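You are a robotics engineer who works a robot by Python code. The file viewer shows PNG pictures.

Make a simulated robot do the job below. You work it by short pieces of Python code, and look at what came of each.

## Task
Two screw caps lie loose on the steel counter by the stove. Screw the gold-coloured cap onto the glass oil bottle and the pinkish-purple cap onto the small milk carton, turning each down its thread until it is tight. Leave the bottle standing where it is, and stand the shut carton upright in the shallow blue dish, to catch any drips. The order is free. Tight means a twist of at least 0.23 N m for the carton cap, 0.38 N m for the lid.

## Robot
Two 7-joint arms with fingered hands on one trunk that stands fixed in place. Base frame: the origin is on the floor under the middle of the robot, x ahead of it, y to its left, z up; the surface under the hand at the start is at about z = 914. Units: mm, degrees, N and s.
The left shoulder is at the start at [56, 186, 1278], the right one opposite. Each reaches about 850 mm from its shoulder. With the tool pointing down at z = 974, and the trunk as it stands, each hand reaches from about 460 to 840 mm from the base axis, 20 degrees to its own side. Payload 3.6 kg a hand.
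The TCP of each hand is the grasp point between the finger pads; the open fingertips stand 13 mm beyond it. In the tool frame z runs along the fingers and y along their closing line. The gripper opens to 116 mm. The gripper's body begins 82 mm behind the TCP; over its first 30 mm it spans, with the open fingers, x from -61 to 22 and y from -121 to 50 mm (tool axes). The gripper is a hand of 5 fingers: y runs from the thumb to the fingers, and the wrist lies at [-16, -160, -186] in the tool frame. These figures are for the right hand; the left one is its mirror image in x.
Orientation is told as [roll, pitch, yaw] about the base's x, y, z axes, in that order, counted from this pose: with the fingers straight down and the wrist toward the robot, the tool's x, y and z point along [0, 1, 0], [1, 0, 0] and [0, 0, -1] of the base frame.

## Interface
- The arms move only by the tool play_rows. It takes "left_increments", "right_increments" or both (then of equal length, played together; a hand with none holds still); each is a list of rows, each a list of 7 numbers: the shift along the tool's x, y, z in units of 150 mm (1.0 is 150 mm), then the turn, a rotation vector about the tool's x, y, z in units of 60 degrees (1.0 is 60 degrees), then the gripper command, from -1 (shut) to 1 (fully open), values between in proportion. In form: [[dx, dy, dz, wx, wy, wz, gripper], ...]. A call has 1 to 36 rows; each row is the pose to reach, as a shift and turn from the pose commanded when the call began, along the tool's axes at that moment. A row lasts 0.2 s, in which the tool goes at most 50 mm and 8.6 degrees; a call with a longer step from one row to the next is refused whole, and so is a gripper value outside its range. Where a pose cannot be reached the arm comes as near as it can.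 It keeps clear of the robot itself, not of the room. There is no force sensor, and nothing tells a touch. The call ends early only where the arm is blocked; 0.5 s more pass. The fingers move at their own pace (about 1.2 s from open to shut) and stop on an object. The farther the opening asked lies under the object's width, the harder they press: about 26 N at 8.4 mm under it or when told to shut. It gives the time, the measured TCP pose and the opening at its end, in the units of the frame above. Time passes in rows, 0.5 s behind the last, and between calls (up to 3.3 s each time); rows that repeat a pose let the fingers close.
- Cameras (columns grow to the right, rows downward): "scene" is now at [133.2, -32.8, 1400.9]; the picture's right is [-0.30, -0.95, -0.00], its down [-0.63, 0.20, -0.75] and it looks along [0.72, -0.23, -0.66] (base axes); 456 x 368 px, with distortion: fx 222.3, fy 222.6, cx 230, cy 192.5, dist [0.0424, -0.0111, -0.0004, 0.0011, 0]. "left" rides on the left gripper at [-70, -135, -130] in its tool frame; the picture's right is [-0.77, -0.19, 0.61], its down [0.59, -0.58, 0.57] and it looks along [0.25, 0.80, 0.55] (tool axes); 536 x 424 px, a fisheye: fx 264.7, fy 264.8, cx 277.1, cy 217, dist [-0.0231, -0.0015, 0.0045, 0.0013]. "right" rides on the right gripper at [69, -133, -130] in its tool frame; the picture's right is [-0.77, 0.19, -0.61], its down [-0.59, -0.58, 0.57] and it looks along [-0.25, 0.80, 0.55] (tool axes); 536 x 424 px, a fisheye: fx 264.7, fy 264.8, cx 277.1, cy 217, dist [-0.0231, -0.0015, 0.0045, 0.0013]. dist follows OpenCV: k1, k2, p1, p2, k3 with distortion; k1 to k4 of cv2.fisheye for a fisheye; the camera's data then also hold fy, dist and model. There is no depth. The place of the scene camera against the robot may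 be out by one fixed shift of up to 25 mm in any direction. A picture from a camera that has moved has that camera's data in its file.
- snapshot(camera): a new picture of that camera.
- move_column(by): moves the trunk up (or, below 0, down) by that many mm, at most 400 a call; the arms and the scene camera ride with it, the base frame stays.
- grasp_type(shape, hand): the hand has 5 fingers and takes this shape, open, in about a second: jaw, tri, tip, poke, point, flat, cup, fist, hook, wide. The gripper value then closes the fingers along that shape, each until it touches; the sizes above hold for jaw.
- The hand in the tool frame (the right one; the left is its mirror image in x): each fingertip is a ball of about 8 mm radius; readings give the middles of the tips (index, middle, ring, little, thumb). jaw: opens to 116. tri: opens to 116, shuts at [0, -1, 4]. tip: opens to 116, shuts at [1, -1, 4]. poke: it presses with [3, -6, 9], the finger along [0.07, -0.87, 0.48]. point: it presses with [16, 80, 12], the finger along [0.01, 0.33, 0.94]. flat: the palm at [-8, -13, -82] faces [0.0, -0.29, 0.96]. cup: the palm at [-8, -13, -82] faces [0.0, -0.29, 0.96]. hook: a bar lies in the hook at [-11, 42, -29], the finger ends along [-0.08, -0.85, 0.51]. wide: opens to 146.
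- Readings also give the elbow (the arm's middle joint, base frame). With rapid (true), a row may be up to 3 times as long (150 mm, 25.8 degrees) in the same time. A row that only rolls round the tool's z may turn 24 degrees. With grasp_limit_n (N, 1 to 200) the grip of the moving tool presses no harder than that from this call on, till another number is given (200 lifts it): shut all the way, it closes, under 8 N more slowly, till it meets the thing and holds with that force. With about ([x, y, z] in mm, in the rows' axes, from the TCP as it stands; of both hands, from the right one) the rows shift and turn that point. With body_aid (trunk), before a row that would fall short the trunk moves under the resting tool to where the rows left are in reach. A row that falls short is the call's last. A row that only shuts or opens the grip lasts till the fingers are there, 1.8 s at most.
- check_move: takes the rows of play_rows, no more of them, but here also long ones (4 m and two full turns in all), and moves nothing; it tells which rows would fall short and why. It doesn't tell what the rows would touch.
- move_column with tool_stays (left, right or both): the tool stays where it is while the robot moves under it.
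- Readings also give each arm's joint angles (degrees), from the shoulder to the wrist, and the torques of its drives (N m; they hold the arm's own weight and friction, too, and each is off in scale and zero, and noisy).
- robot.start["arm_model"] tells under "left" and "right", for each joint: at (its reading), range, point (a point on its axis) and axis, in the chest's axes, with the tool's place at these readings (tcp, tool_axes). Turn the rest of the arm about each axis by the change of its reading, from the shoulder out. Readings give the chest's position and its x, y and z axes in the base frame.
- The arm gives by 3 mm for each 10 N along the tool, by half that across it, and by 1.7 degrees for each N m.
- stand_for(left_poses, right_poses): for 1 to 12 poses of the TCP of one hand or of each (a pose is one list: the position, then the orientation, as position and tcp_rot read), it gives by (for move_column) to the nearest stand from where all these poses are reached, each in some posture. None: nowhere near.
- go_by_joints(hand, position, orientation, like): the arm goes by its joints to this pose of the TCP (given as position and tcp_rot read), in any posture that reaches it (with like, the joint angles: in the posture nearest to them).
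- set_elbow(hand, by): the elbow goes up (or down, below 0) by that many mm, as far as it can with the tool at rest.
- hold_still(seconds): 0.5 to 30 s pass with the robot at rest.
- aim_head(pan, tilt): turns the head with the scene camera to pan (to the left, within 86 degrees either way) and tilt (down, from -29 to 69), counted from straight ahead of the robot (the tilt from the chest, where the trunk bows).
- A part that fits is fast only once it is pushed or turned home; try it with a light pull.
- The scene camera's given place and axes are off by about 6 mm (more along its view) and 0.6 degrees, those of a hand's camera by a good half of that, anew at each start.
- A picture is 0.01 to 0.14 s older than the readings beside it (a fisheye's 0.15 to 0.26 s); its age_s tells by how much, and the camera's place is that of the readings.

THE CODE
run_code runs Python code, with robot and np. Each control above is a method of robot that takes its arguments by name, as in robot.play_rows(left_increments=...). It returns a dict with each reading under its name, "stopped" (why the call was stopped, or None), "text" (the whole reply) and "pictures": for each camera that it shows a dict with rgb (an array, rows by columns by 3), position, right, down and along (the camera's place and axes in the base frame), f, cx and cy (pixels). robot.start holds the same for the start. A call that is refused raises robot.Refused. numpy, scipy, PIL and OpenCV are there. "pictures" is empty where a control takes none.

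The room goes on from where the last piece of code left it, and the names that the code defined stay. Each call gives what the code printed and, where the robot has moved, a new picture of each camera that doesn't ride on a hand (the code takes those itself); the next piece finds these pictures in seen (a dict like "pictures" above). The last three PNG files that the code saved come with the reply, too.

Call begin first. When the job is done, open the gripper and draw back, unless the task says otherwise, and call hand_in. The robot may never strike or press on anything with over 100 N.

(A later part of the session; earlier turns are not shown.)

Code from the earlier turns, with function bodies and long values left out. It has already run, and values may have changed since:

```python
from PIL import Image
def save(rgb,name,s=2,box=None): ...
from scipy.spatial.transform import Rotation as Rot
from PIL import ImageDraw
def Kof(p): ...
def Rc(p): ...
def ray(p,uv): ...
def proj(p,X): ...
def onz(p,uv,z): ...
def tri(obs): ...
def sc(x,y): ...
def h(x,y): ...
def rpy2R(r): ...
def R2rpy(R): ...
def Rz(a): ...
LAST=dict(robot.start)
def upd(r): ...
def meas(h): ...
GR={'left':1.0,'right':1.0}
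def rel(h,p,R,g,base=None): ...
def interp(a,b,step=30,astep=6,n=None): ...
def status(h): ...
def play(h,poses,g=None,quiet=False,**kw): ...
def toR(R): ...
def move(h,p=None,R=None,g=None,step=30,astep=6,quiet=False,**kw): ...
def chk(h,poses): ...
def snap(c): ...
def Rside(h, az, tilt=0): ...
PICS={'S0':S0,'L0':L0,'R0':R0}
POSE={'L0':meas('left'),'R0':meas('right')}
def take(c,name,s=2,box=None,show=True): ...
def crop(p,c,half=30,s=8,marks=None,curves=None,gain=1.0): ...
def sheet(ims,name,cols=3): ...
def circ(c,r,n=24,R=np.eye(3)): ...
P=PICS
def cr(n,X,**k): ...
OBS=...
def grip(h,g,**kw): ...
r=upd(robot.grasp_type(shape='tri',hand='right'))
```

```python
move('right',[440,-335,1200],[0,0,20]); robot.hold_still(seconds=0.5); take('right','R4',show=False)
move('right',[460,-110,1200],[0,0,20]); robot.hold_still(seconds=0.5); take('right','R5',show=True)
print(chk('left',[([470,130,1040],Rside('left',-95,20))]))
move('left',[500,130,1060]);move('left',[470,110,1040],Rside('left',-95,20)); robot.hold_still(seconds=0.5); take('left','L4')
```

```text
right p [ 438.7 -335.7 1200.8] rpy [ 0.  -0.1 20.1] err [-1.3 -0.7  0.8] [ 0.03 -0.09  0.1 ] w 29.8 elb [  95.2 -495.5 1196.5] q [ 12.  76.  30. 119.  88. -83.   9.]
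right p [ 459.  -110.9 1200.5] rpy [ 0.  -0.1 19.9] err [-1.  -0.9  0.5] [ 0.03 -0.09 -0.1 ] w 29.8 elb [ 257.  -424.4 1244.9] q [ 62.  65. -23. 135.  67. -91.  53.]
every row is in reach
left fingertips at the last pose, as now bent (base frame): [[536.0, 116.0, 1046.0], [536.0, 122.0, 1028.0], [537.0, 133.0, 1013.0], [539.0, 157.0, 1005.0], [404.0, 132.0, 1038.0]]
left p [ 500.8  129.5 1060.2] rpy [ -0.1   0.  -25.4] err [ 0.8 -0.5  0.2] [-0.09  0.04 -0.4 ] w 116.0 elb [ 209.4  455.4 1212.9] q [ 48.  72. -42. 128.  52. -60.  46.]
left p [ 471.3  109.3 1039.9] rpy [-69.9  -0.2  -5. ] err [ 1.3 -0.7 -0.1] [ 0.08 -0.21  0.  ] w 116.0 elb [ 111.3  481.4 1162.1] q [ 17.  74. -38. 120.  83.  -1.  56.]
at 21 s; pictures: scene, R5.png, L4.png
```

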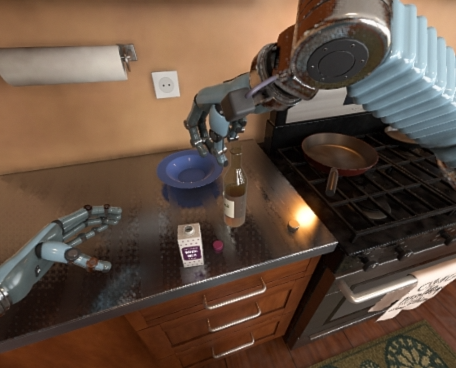

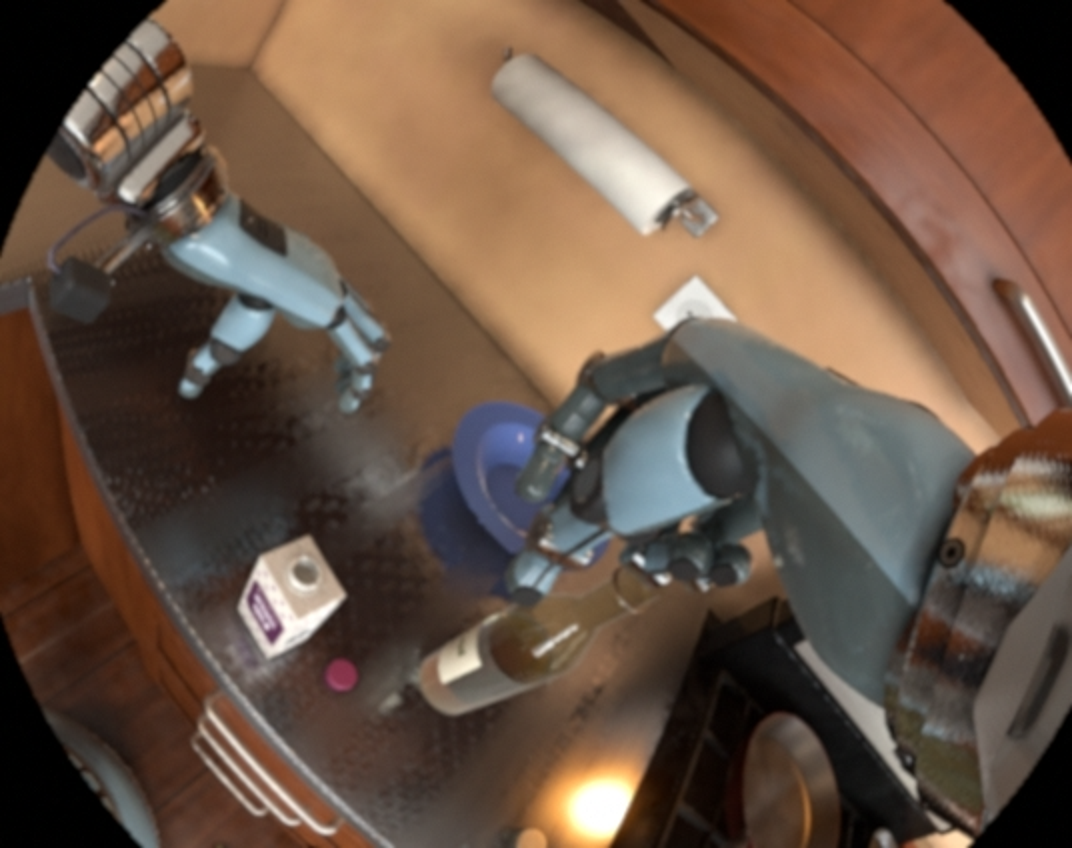

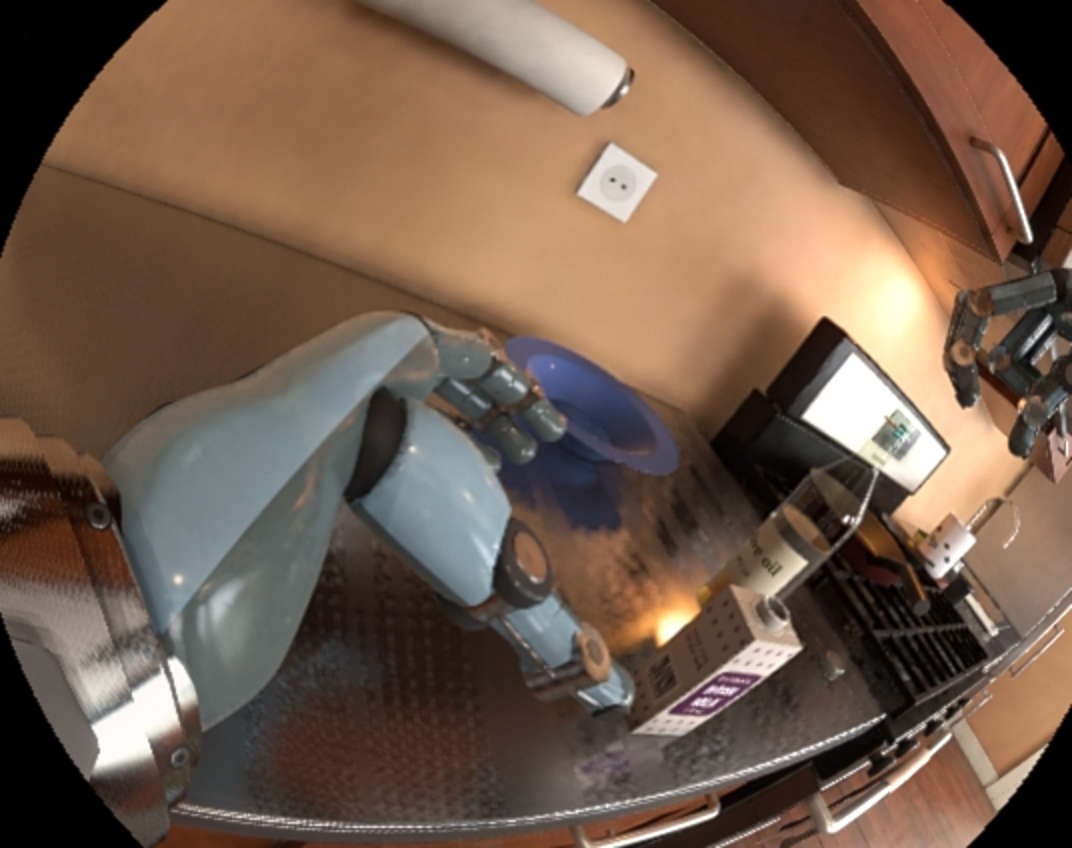

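```python
move('right',[450,-80,1100],[0,0,0]); robot.hold_still(seconds=0.5); take('right','R6',show=False)
sheet([cr(n,[457,-41,1015],half=40,s=6) for n in('L2','L4','R4','R5','R6')]+[cr('R2',[473,-327,925],half=24,s=10)],'a.png')
X,e=tri([(P['L0'],h(668,240)),(P['R0'],h(446,186)),(P['L1'],h(344,269)),(P['R1'],h(641,158)),(P['L2'],h(363,172))]);print(X,e)
sheet([cr(n,X,half=30,s=6) for n in('L0','L1','L2','L4','R0','R1','R4','S0')],'b.png',4)
sheet([cr(n,[473,-107,922],half=18,s=10) for n in('R1','R2','R4','R5','R6','L0')]+[cr(n,[473,-327,925],half=18,s=10) for n in('L2','R4')],'c.png',4)
```

```text
right p [ 450.5  -80.2 1100.8] rpy [ 0.1 -0.2  0.1] err [ 0.5 -0.2  0.8] [ 0.1 -0.2  0.1] w 29.8 elb [ 300.8 -373.  1204.3] q [  63.   52.  -47.  142.   40. -107.   82.]
[ 986.97  -75.26 1171.52] [5.2, 5.5, 6.0, 10.0, 4.9]
at 23 s; pictures: scene, a.png, b.png, c.png
```

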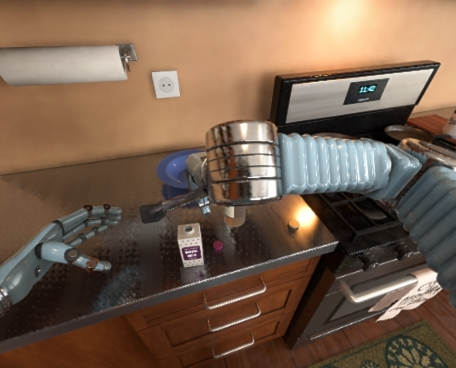

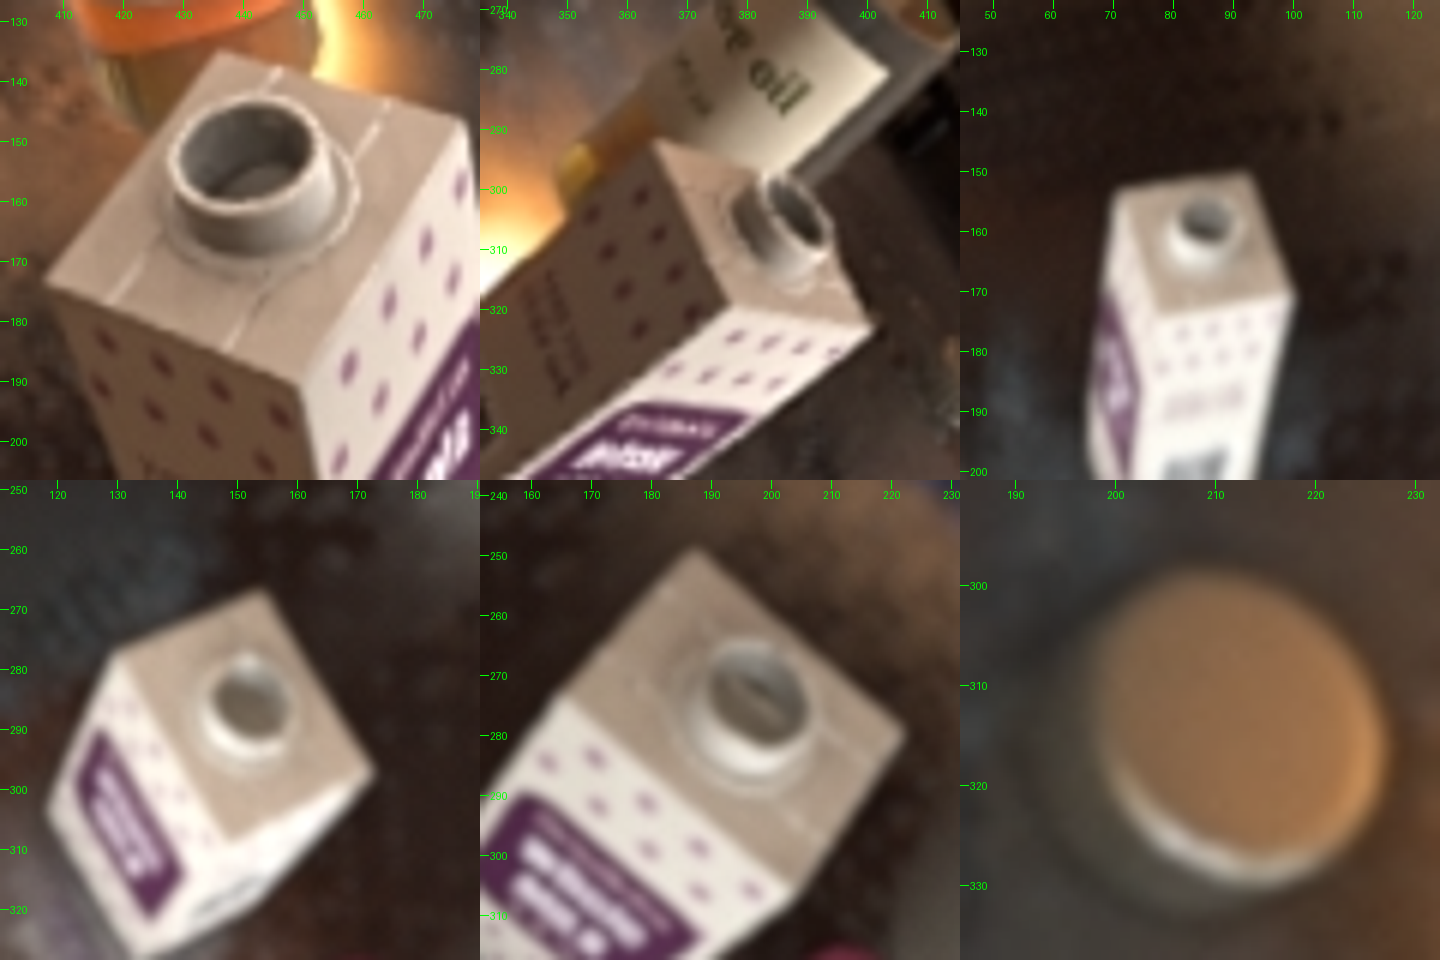

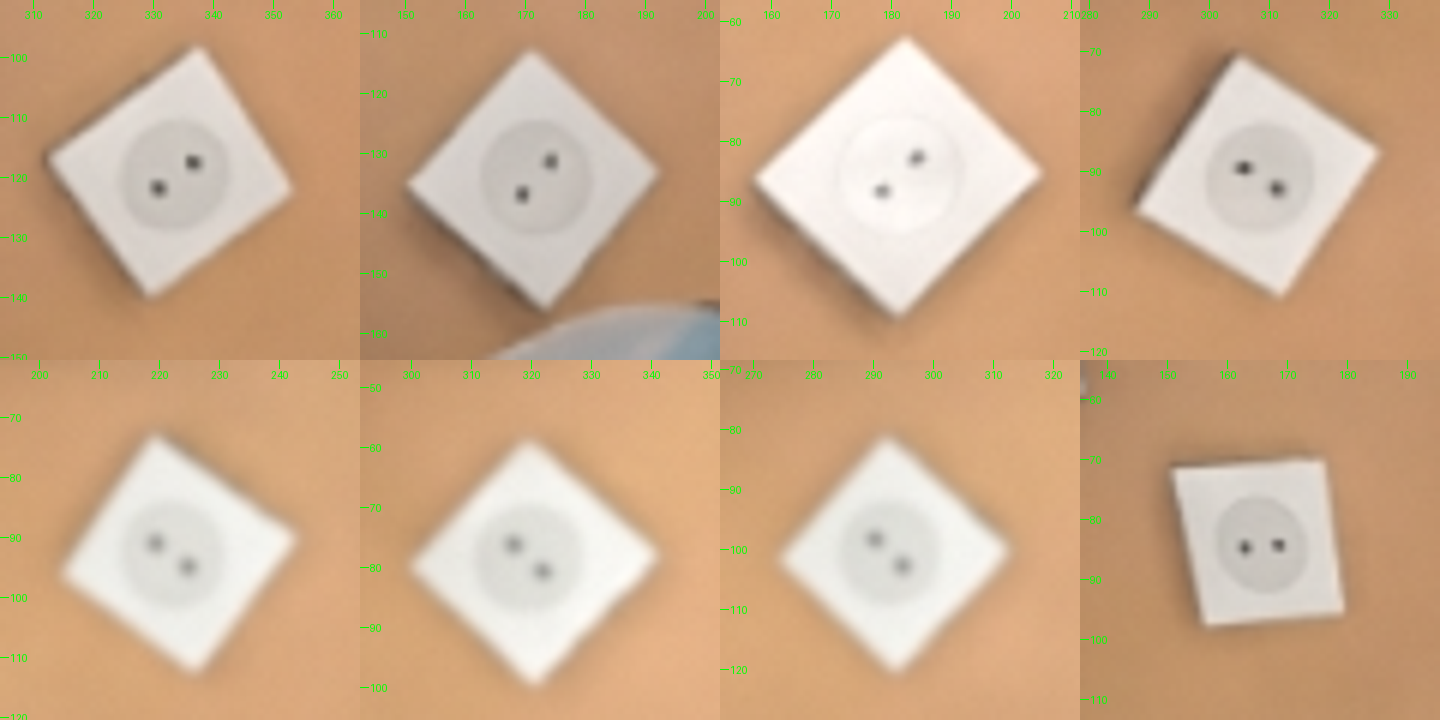

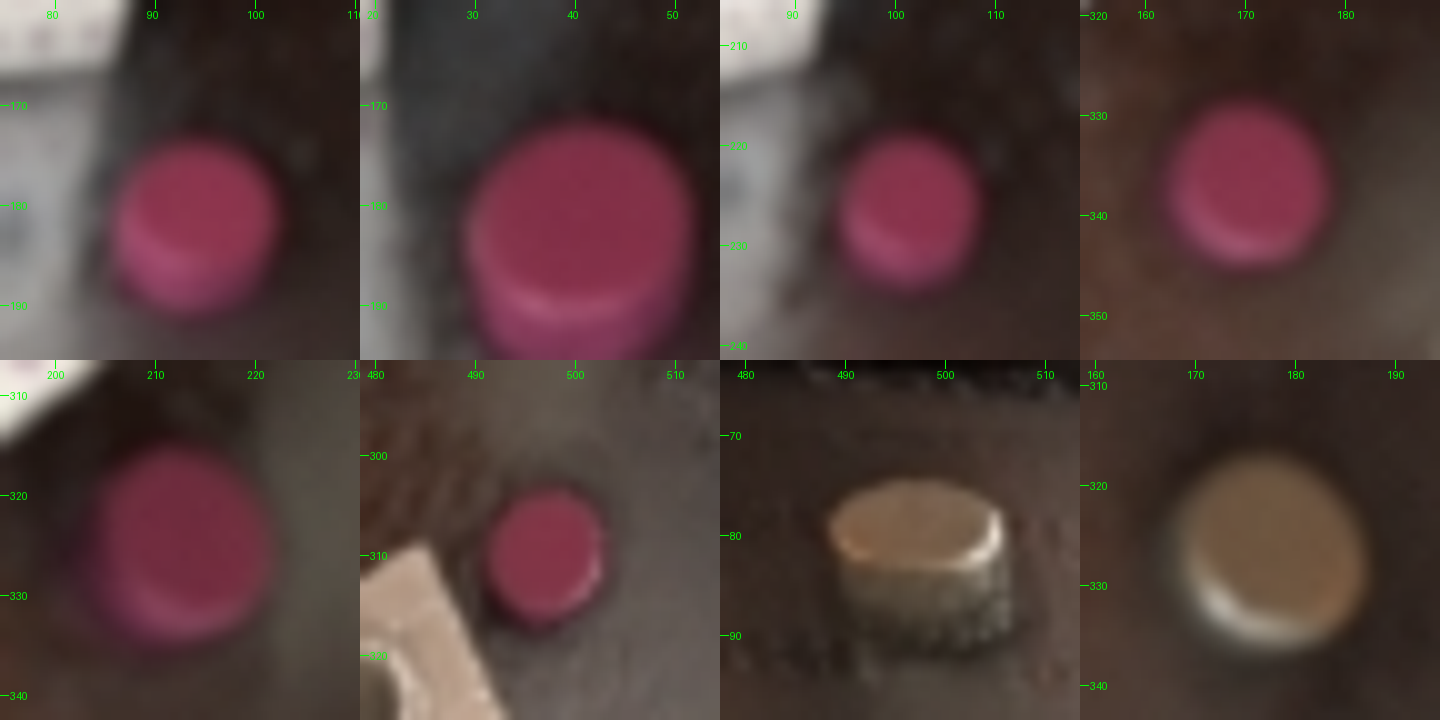

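```python
from scipy.optimize import least_squares
def un(n,X,half,s,xy):
    c=proj(P[n],X);x0,y0=int(round(c[0]))-half,int(round(c[1]))-half;w=2*half*s
    return ((xy[0]%w)/s-.5+x0,(xy[1]%w)/s-.5+y0)
A=lambda n,xy:un(n,[457,-41,1015],40,6,xy)
for k,d in {'cFR':{'L2':(220,48),'R4':(1296,294),'R5':(377,771),'R6':(908,734)},
 'cNR':{'L2':(467,121),'L4':(877,328),'R4':(1158,314),'R5':(231,844),'R6':(797,891)},
 'cNL':{'L2':(299,386),'L4':(731,305),'R4':(1115,189),'R5':(115,652),'R6':(561,693)},
 'cFL':{'L2':(45,280),'L4':(655,138),'R4':(1251,171),'R5':(262,587),'R6':(696,545)},
 'spout':{'L2':(245,152),'L4':(795,213),'R4':(1206,220),'R5':(251,704),'R6':(757,696)}}.items():
    for n,xy in d.items(): OBS[k][n]=A(n,xy)
OBS['gold']['R2']=un('R2',[473,-327,925],24,10,(1241,724))
B=lambda n,xy:un(n,X,30,6,xy)
OBS['h1']={n:B(n,xy) for n,xy in {'L0':(159,188),'L1':(522,194),'L2':(882,191),'L4':(1244,168),'R0':(156,543),'R1':(514,545),'R4':(875,539),'S0':(1245,547)}.items()}
OBS['h2']={n:B(n,xy) for n,xy in {'L0':(193,162),'L1':(551,161),'L2':(917,158),'L4':(1277,189),'R0':(188,566),'R1':(543,571),'R4':(903,566),'S0':(1279,545)}.items()}
C=lambda n,xy:un(n,[473,-107,922],18,10,xy)
OBS['pink']={n:C(n,xy) for n,xy in {'R1':(198,207),'R2':(582,216),'R4':(911,199),'R5':(1251,178),'R6':(186,536),'L0':(547,553)}.items()};OBS['pink']['S0']=(217.6,243.6)
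OBS['gold']['L2']=un('L2',[473,-327,925],18,10,(915,526));OBS['gold']['R4']=un('R4',[473,-327,925],18,10,(1274,550))
def adj(p,t,w):
    q=dict(p);R=Rc(p);q['position']=np.array(p['position'])+R@t;R=R@Rot.from_rotvec(np.radians(w)).as_matrix()
    q['right'],q['down'],q['along']=R.T;return q
RAW=dict(PICS)
def BA(OBS):
    views=sorted({n for o in OBS.values() for n in o});keys=list(OBS)
    X0=np.array([tri([(RAW[n],uv) for n,uv in OBS[k].items()])[0] for k in keys])
    def unpack(x):
        m={c:x[6*i:6*i+6] for i,c in enumerate('LRS')};v={n:x[18+6*i:24+6*i] for i,n in enumerate(views)}
        return m,v,x[18+6*len(views):].reshape(-1,3)
    def cams(m,v): return {n:adj(RAW[n],m[n[0]][:3]+v[n][:3],m[n[0]][3:]+v[n][3:]) for n in views}
    def f(x):
        m,v,XX=unpack(x);cs=cams(m,v);res=[]
        for k,Xk in zip(keys,XX):
            for n,uv in OBS[k].items(): res+=list((proj(cs[n],Xk)-uv)/0.5)
        for c in 'LR': res+=list(m[c][:3]/3)+list(m[c][3:]/.35)
        res+=list(m['S'][:3]/12)+list(m['S'][3:]/.6)
        for n in views: res+=list(v[n][:3]/.6)+list(v[n][3:]/.15)
        return np.array(res)
    s=least_squares(f,np.r_[np.zeros(18+6*len(views)),X0.ravel()],loss='soft_l1',f_scale=2)
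    m,v,XX=unpack(s.x);cs=cams(m,v);sd=np.sqrt(np.diag(np.linalg.inv(s.jac.T@s.jac)));ms,_,Xs=unpack(sd)
    for c in m: print(c,m[c],ms[c])
    for k,Xk,e in zip(keys,XX,Xs): print(k,Xk,e,{n:round(float(np.linalg.norm(proj(cs[n],Xk)-uv)),1) for n,uv in OBS[k].items()})
    return m,cs,dict(zip(keys,XX))
MOUNT,CS,PT=BA(OBS)
```

```text
L [-1.59 -1.71  0.09 -0.22  0.4  -0.24] [1.02 1.29 1.8  0.15 0.15 0.17]
R [  1.66   1.09 -10.09   0.24   0.5    0.04] [1.5  1.34 1.83 0.16 0.18 0.16]
S [ 3.86 -1.33 -4.12  0.02  0.   -0.13] [3.1  2.76 2.76 0.28 0.31 0.24]
cFR [ 470.29  -70.32 1023.01] [1.52 1.24 1.24] {'L1': 0.8, 'R1': 1.0, 'L0': 0.6, 'R0': 0.6, 'S0': 0.6, 'L2': 0.1, 'R4': 0.6, 'R5': 0.4, 'R6': 0.5}
cNR [ 430.68  -63.73 1023.53] [1.51 1.24 1.21] {'L1': 0.5, 'R1': 0.9, 'L0': 0.3, 'R0': 0.9, 'S0': 0.1, 'L2': 0.4, 'L4': 0.4, 'R4': 0.3, 'R5': 0.4, 'R6': 0.4}
cNL [ 437.45  -17.35 1023.44] [1.5  1.19 1.2 ] {'L1': 0.4, 'R1': 0.3, 'L0': 0.7, 'R0': 1.0, 'S0': 0.6, 'L2': 0.2, 'L4': 0.2, 'R4': 0.9, 'R5': 0.2, 'R6': 0.2}
cFL [ 476.76  -23.06 1023.9 ] [1.51 1.18 1.2 ] {'L1': 0.1, 'R1': 0.8, 'L0': 0.5, 'R0': 0.1, 'S0': 0.2, 'L2': 0.5, 'L4': 0.3, 'R4': 0.6, 'R5': 0.4, 'R6': 0.2}
spout [ 453.69  -43.67 1030.89] [1.5  1.21 1.2 ] {'L1': 0.7, 'R1': 0.7, 'L0': 0.3, 'R0': 0.4, 'S0': 0.4, 'L2': 0.5, 'L4': 0.1, 'R4': 0.3, 'R5': 0.7, 'R6': 0.5}
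ring [ 544.12 -180.43 1146.08] [1.6  1.25 1.28] {'L1': 0.3, 'R1': 0.1, 'L0': 0.4, 'R0': 0.2, 'S0': 0.3}
gold [ 470.61 -330.09  930.3 ] [1.68 1.54 1.82] {'L1': 0.3, 'R1': 0.3, 'R0': 0.5, 'S0': 0.3, 'R2': 0.4, 'L2': 0.4, 'R4': 0.3}
pink [ 470.61 -110.24  924.72] [1.61 1.39 1.48] {'R1': 0.2, 'R2': 0.1, 'R4': 0.3, 'R5': 0.2, 'R6': 0.1, 'L0': 0.0, 'S0': 0.3}
h1 [ 988.66  -66.08 1172.66] [3.23 1.57 1.65] {'L0': 0.3, 'L1': 0.1, 'L2': 0.2, 'L4': 0.1, 'R0': 0.1, 'R1': 0.2, 'R4': 0.2, 'S0': 0.1}
h2 [ 988.84  -85.11 1172.61] [3.23 1.58 1.66] {'L0': 0.4, 'L1': 0.3, 'L2': 0.2, 'L4': 0.2, 'R0': 0.0, 'R1': 0.2, 'R4': 0.1, 'S0': 0.1}
at 23 s; pictures: none, as the robot has not moved
```

```python
def fix(p,c): m=MOUNT[c]; return adj(p,m[:3],m[3:])
for n in list(P): P[n]=CS[n] if n in CS else fix(RAW[n],n[0])
def take(c,name,s=2,box=None,show=True):
    p=snap(c);RAW[name]=p;P[name]=fix(p,c[0].upper())
    if c!='scene': POSE[name]=meas(c)
    if show: save(p['rgb'],name+'.png',s,box)
    return P[name]
def ball(p,c,r):
    d=np.array(c)-p['position'];d/=np.linalg.norm(d);a=np.cross(d,[0,0,1]);a/=np.linalg.norm(a);b=np.cross(d,a)
    return circ(c,r,R=np.array([a,b,d]).T)
def tool_of(p,hn):
    # tool pose from the raw camera pose
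    cp=np.array([69,-133,-130.]) if hn=='right' else np.array([-70,-135,-130.])
    return cp
pp,RR=POSE['R3']
tips=[pp+RR@np.array(t) for t in [[8.8,22.4,5],[-9.8,22.6,5],[0,-22.8,4]]]
pl,RL=POSE['L3']
tl=[pl+RL@np.array(t) for t in LAST['left_fingertips']]
cb=[np.r_[PT[k][:2],914] for k in('cFR','cNR','cNL','cFL')]
sheet([crop(P['R3'],(270,268),half=40,s=6,curves=[ball(P['R3'],t,8) for t in tips]),crop(RAW['R3'],(270,268),half=40,s=6,curves=[ball(P['R3'],t,8) for t in tips]),
 crop(P['L3'],(285,280),half=80,s=3,curves=[ball(P['L3'],t,8) for t in tl]),
 cr('L2',cb[2],half=30,s=8,marks=cb),cr('L4',cb[2],half=30,s=8,marks=cb),cr('R1',cb[1],half=30,s=8,marks=cb)],'a.png')
g=PT['gold'];k=PT['pink'];sp=PT['spout'];rg=PT['ring']
sheet([cr('R2',g,half=24,s=10,curves=[circ(g,15),circ([*g[:2],914],15)]),cr('L2',g,half=24,s=10,curves=[circ(g,15),circ([*g[:2],914],15)]),cr('R2',k,half=24,s=10,curves=[circ(k,12),circ([*k[:2],914],12)]),
cr('L2',sp,half=24,s=10,curves=[circ(sp,10),circ([*sp[:2],1023.5],10)]),cr('R1',rg+[0,0,6],half=24,s=10,curves=[circ(rg,15),circ(rg+[0,0,14],12.5)]),cr('L1',rg+[0,0,6],half=24,s=10,curves=[circ(rg,15),circ(rg+[0,0,14],12.5)])],'b.png')
```

```text
at 23 s; pictures: a.png, b.png
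```

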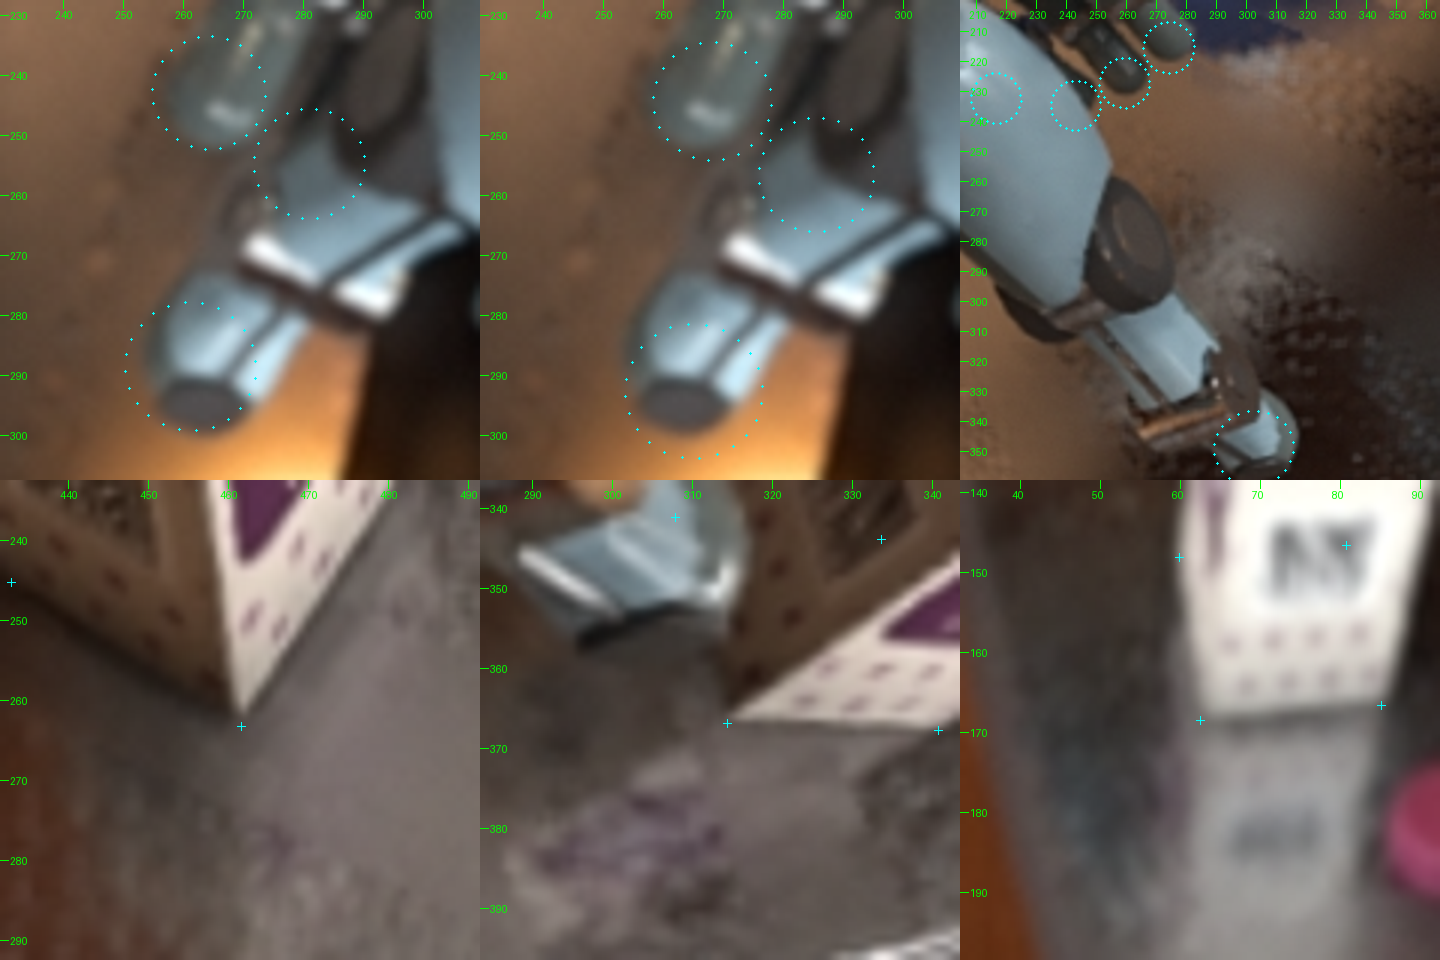

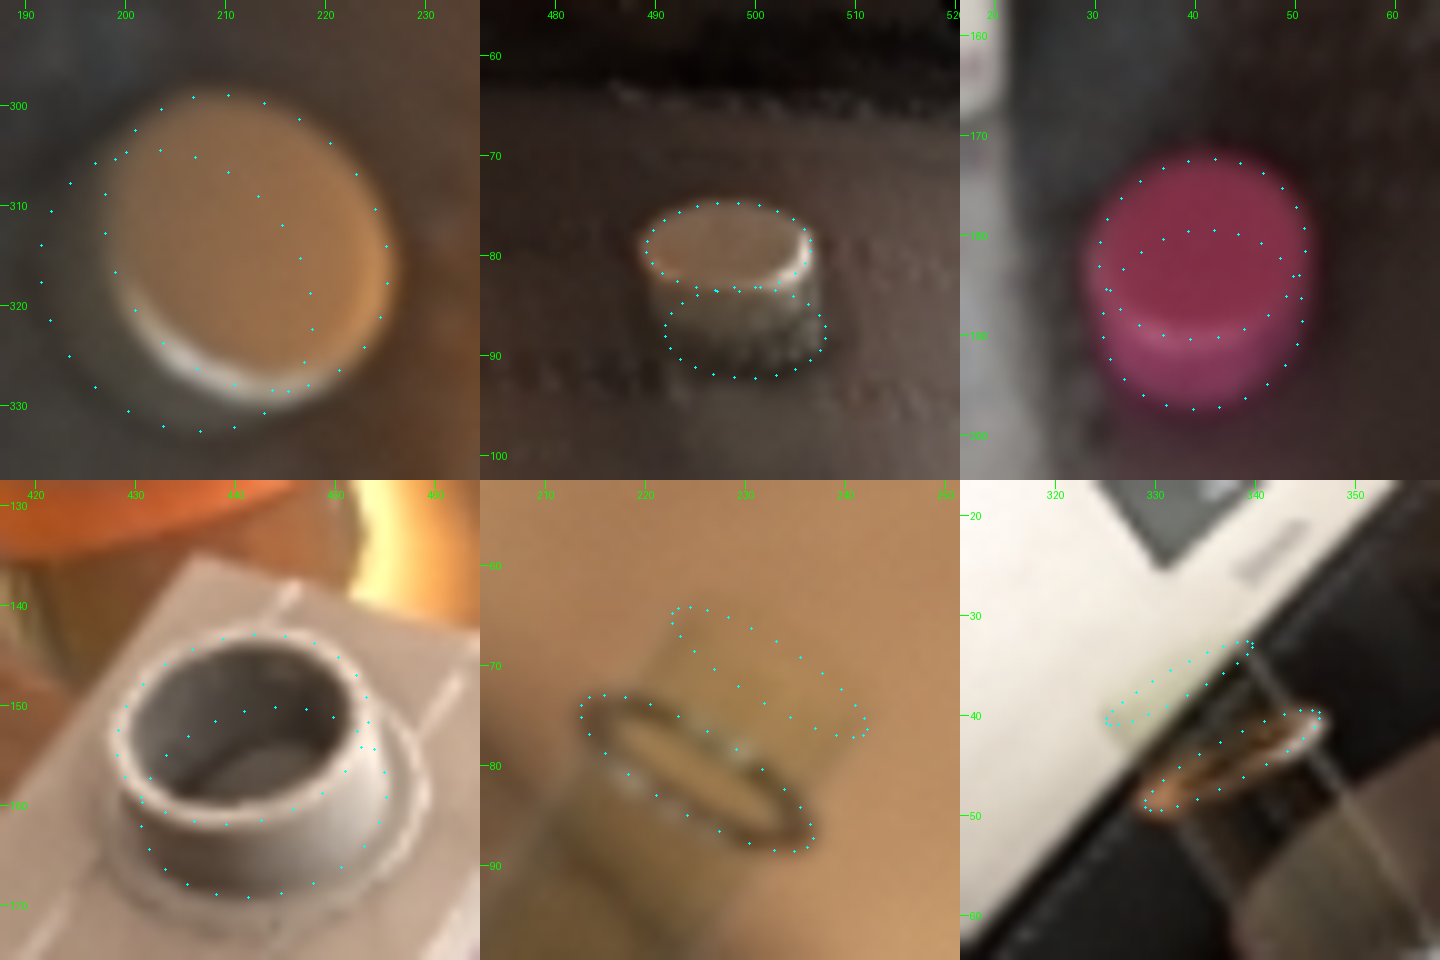

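```python
def bluepts(n,c,half):
    rgb=P[n]['rgb'].astype(float);return rgb
D=np.array([788,-95,960.])
sheet([cr(n,D-[0,0,15],half=60,s=4) for n in('L0','R0','S0','L1','R4','L2')],'a.png')
print([ (n,np.round(proj(P[n],D-[0,0,15]))) for n in('L0','R0','S0','L1','R4','L2')])
b=PT['ring']
sheet([cr(n,[b[0],b[1],1020],half=120,s=3,curves=[circ([b[0],b[1],z],31) for z in(914,960,1000,1040,1070)]) for n in('R2','L1')],'b.png')
```

```text
[('L0', array([413., 213.])), ('R0', array([155., 185.])), ('S0', array([190., 170.])), ('L1', array([282., 181.])), ('R4', array([210., 171.])), ('L2', array([294., 148.]))]
at 23 s; pictures: a.png, b.png
```

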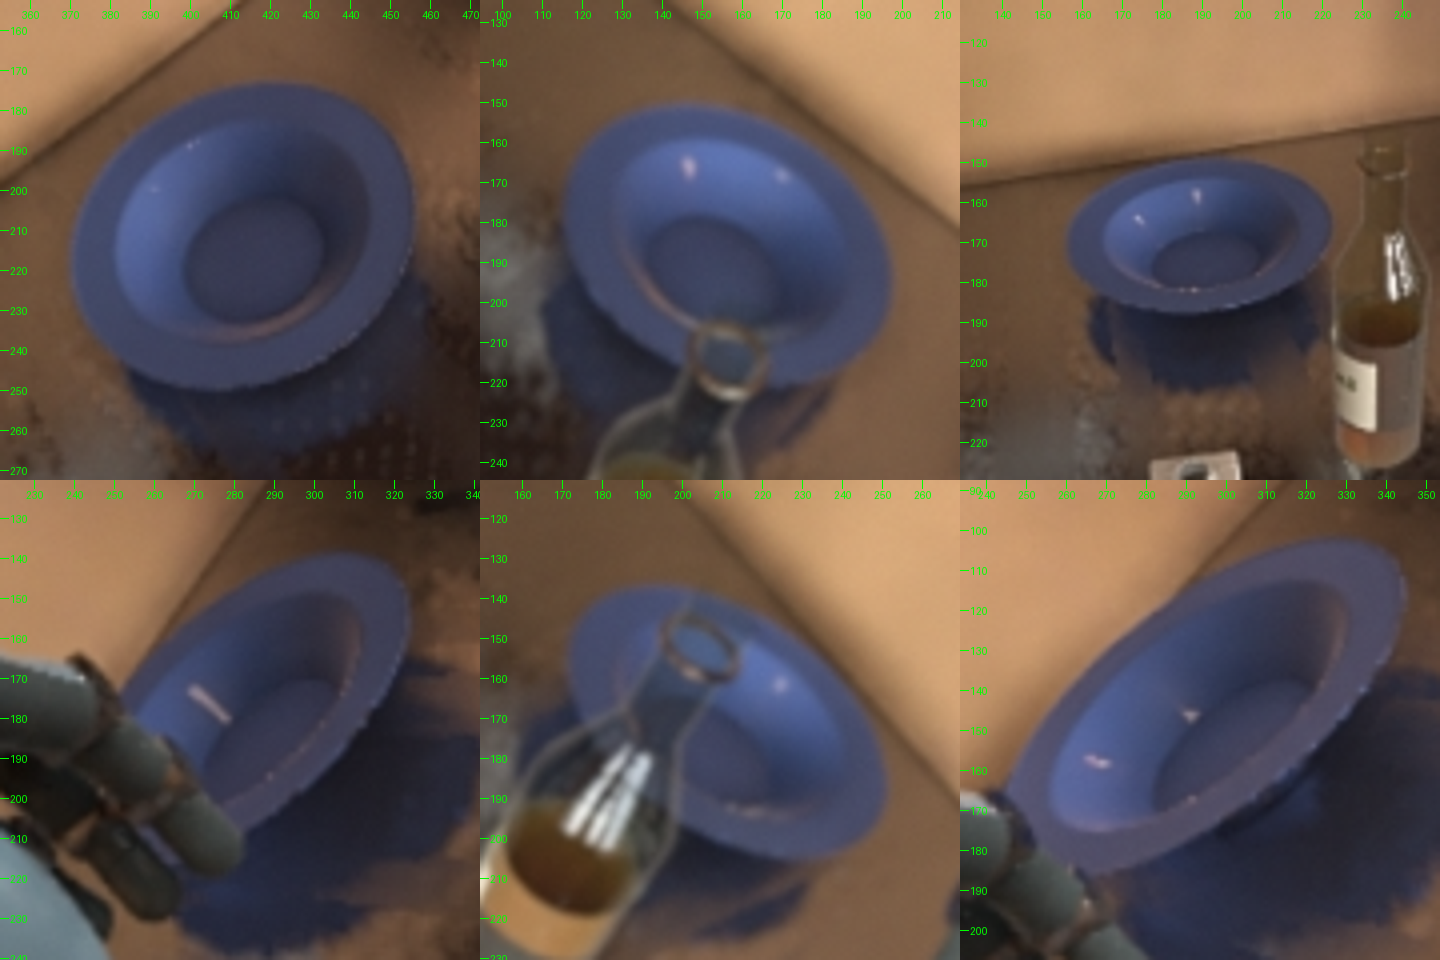

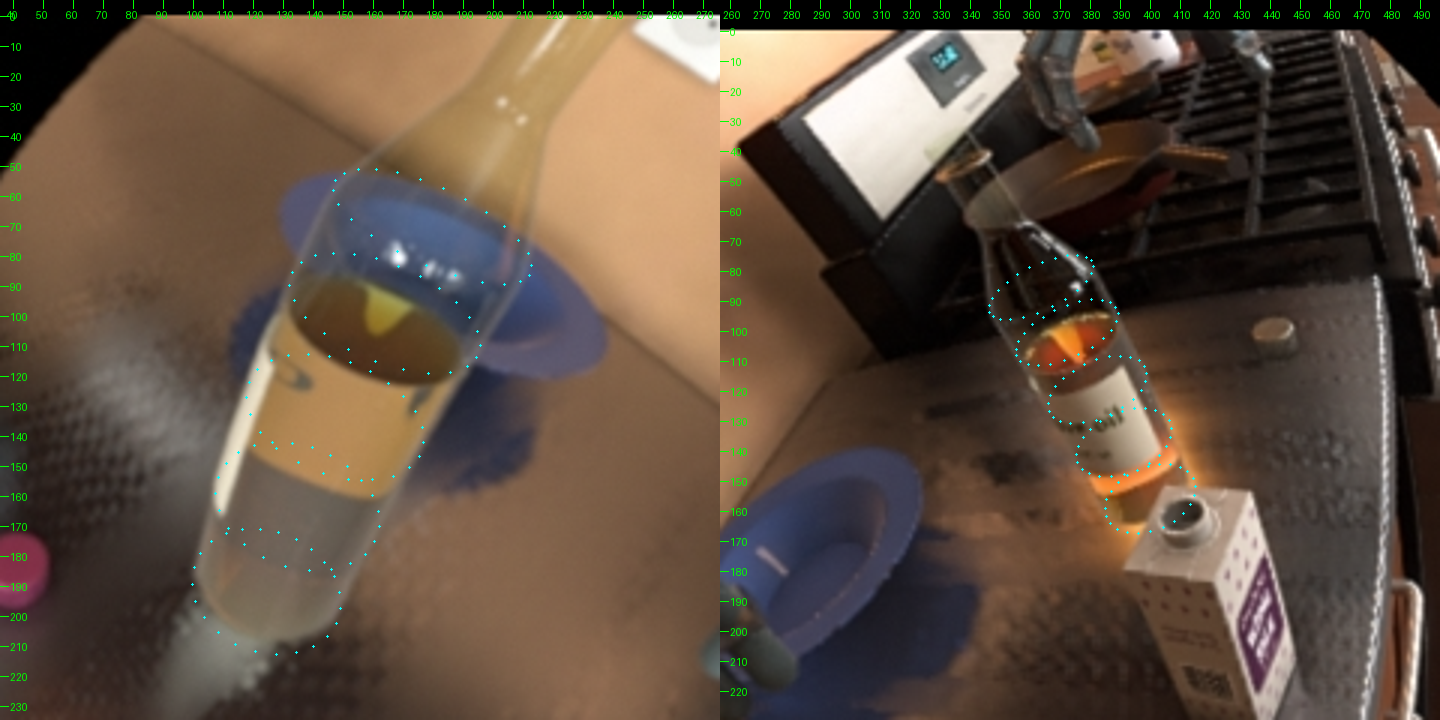

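```python
def fitcirc(obs,x0):
    def f(x):
        return [np.hypot(*(onz(P[n],uv,x[2])[:2]-x[:2]))-x[3] for n,uv in obs]
    s=least_squares(f,x0);return s.x,np.std(s.fun)
U=lambda n,l:[(n,un(n,D-[0,0,15],60,4,xy)) for xy in l]
rim=U('L0',[(270,81),(415,195),(205,390),(71,275),(130,143),(350,325)])+U('R0',[(688,103),(565,220),(892,280),(780,385),(830,165)])+U('S0',[(1210,157),(1066,242),(1333,228),(1190,312)])+U('L1',[(340,553),(411,620),(200,616),(330,762)])+U('R4',[(660,584),(567,655),(888,780),(800,858)])+U('L2',[(1335,539),(1406,600),(1100,667),(1260,798)])
inn=U('L0',[(270,121),(115,255),(371,210),(225,344)])+U('R0',[(700,137),(613,215),(844,265)])+U('S0',[(1210,177),(1104,240),(1299,232),(1195,291)])+U('L2',[(1300,579),(1348,630),(1051,790),(1100,830)])
bot=U('L0',[(263,199),(186,270),(323,247),(243,322)])+U('R0',[(700,214),(645,260),(778,290)])+U('S0',[(1207,234),(1152,266),(1259,259)])+U('L1',[(313,679),(205,775),(240,715)])+U('L2',[(1285,680),(1153,790),(1200,722)])
print(fitcirc(rim,[788,-95,960,105]),fitcirc(inn,[788,-95,955,80]),fitcirc(bot,[788,-95,920,45]))
```

```text
(array([789.08, -98.33, 959.77, 115.1 ]), np.float64(2.415499533503508)) (array([785.42, -98.15, 960.04,  83.88]), np.float64(1.7886167133864026)) (array([784.76, -97.61, 924.12,  47.36]), np.float64(0.8712831519611107))
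at 23 s; pictures: none, as the robot has not moved
```

```python
CAR=np.array([453.8,-43.6,914.]);AZ=-99
Rg=Rside('left',AZ,15);zh=np.array([np.cos(np.radians(AZ)),np.sin(np.radians(AZ)),0])
pg=CAR+[0,0,68]+2*zh
print(chk('left',[(pg-110*zh,Rg),(pg,Rg),([515,15,990],Rside('left',-80,15))]))
move('right',[480,-100,1140],[0,0,10])
move('left',pg-110*zh,Rg,g=0.6)
move('left',pg,Rg,step=15)
robot.hold_still(seconds=0.5)
take('left','L5');take('right','R7')
```

```text
every row is in reach
left fingertips at the last pose, as now bent (base frame): [[582.0, 19.0, 997.0], [581.0, 24.0, 979.0], [579.0, 33.0, 962.0], [575.0, 56.0, 952.0], [450.0, -1.0, 988.0]]
right p [ 480.8 -100.  1140.2] rpy [-0.2  0.  10.3] err [0.8 0.  0.2] [-0.2  -0.04  0.3 ] w 29.8 elb [ 271.7 -412.9 1230.5] q [ 62.  61. -37. 136.  52. -92.  66.]
left p [471.6  62.5 981.3] rpy [-75.3  -0.3  -8.9] err [ 0.91 -0.57 -0.7 ] [-0.34 -0.25  0.1 ] w 94.4 elb [ 166.   458.2 1145.1] q [ 32.  67. -64. 110.  68.  15.  70.]
left p [454.3 -45.6 980.5] rpy [-74.9   0.   -9. ] err [ 0.81 -0.02 -1.5 ] [ 0.1  -0.02 -0.  ] w 94.4 elb [105.2 347.  990.4] q [ 10.  33. -32. 114.  53. -21.  57.]
at 28 s; pictures: scene, L5.png, R7.png
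```

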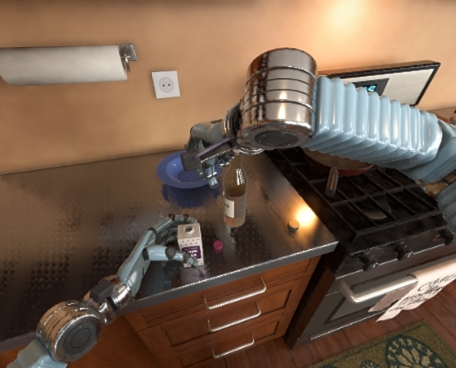

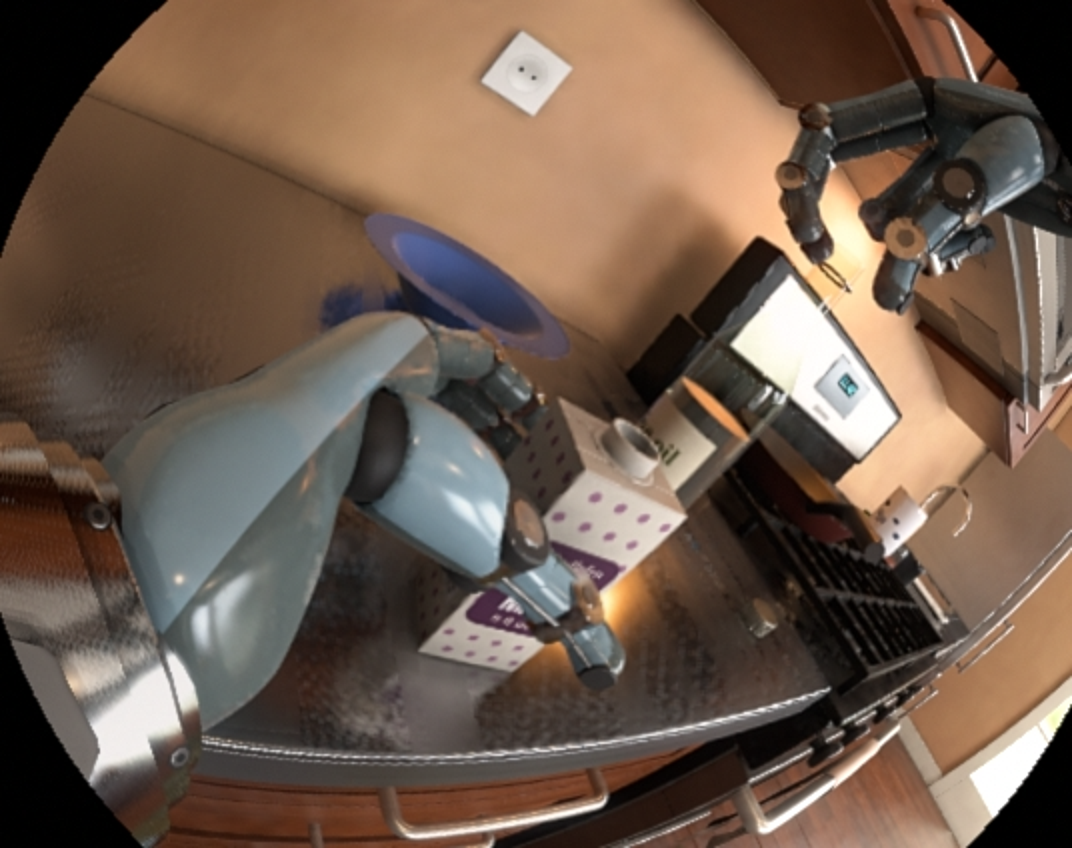

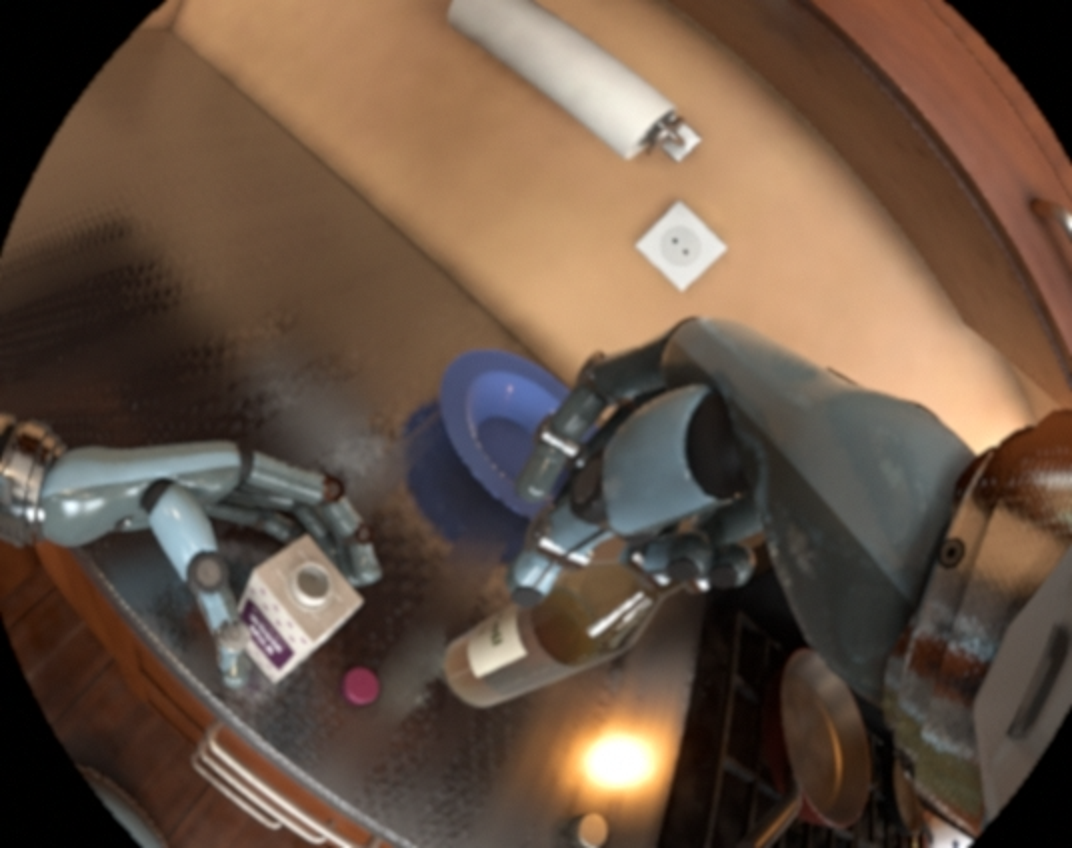

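```python
def gw(w): return w/58-1
move('left',pg+[-0.8,0,0.5],quiet=True)
grip('left',gw(50));grip('left',gw(44));grip('left',-1,grasp_limit_n=14)
upd(robot.hold_still(seconds=0.7));status('left');print(LAST['left_fingertips'])
take('left','L6',show=False);take('right','R8',show=False)
top=[PT[k] for k in('cFR','cNR','cNL','cFL')]
sheet([cr(n,[454,-44,985],half=80,s=4,marks=top+cb+[PT['spout']]) for n in('L5','L6','R7','R8')],'a.png',2)
```

```text
left w 51.8 [[-9.4, 34.4, 5.6], [10.0, 32.9, 4.6], [27.6, 34.3, -0.1], [44.2, 35.2, -16.9], [0.0, -35.5, 4.3]] None
left w 33.4 [[-8.4, 29.1, 5.0], [10.2, 29.6, 4.7], [27.7, 29.9, 0.2], [43.6, 30.0, -17.0], [-0.1, -27.9, 5.1]] None
left w 40.1 [[-8.9, 27.8, 3.8], [9.6, 28.7, 3.3], [26.7, 28.8, 0.1], [43.6, 30.0, -17.0], [0.4, -27.5, 3.6]] None
left p [453.2 -46.5 981.4] rpy [-75.   -0.2  -9. ] err [ 0.51 -0.92 -1.1 ] [-0.03 -0.2  -0.  ] w 40.1 elb [103.4 345.  990.2] q [ 10.  32. -32. 114.  52. -21.  57.]
[[-8.5, 27.4, 4.0], [9.6, 28.7, 3.3], [26.7, 28.8, 0.1], [43.6, 30.0, -17.0], [0.4, -27.5, 3.6]]
at 32 s; pictures: scene, a.png
```

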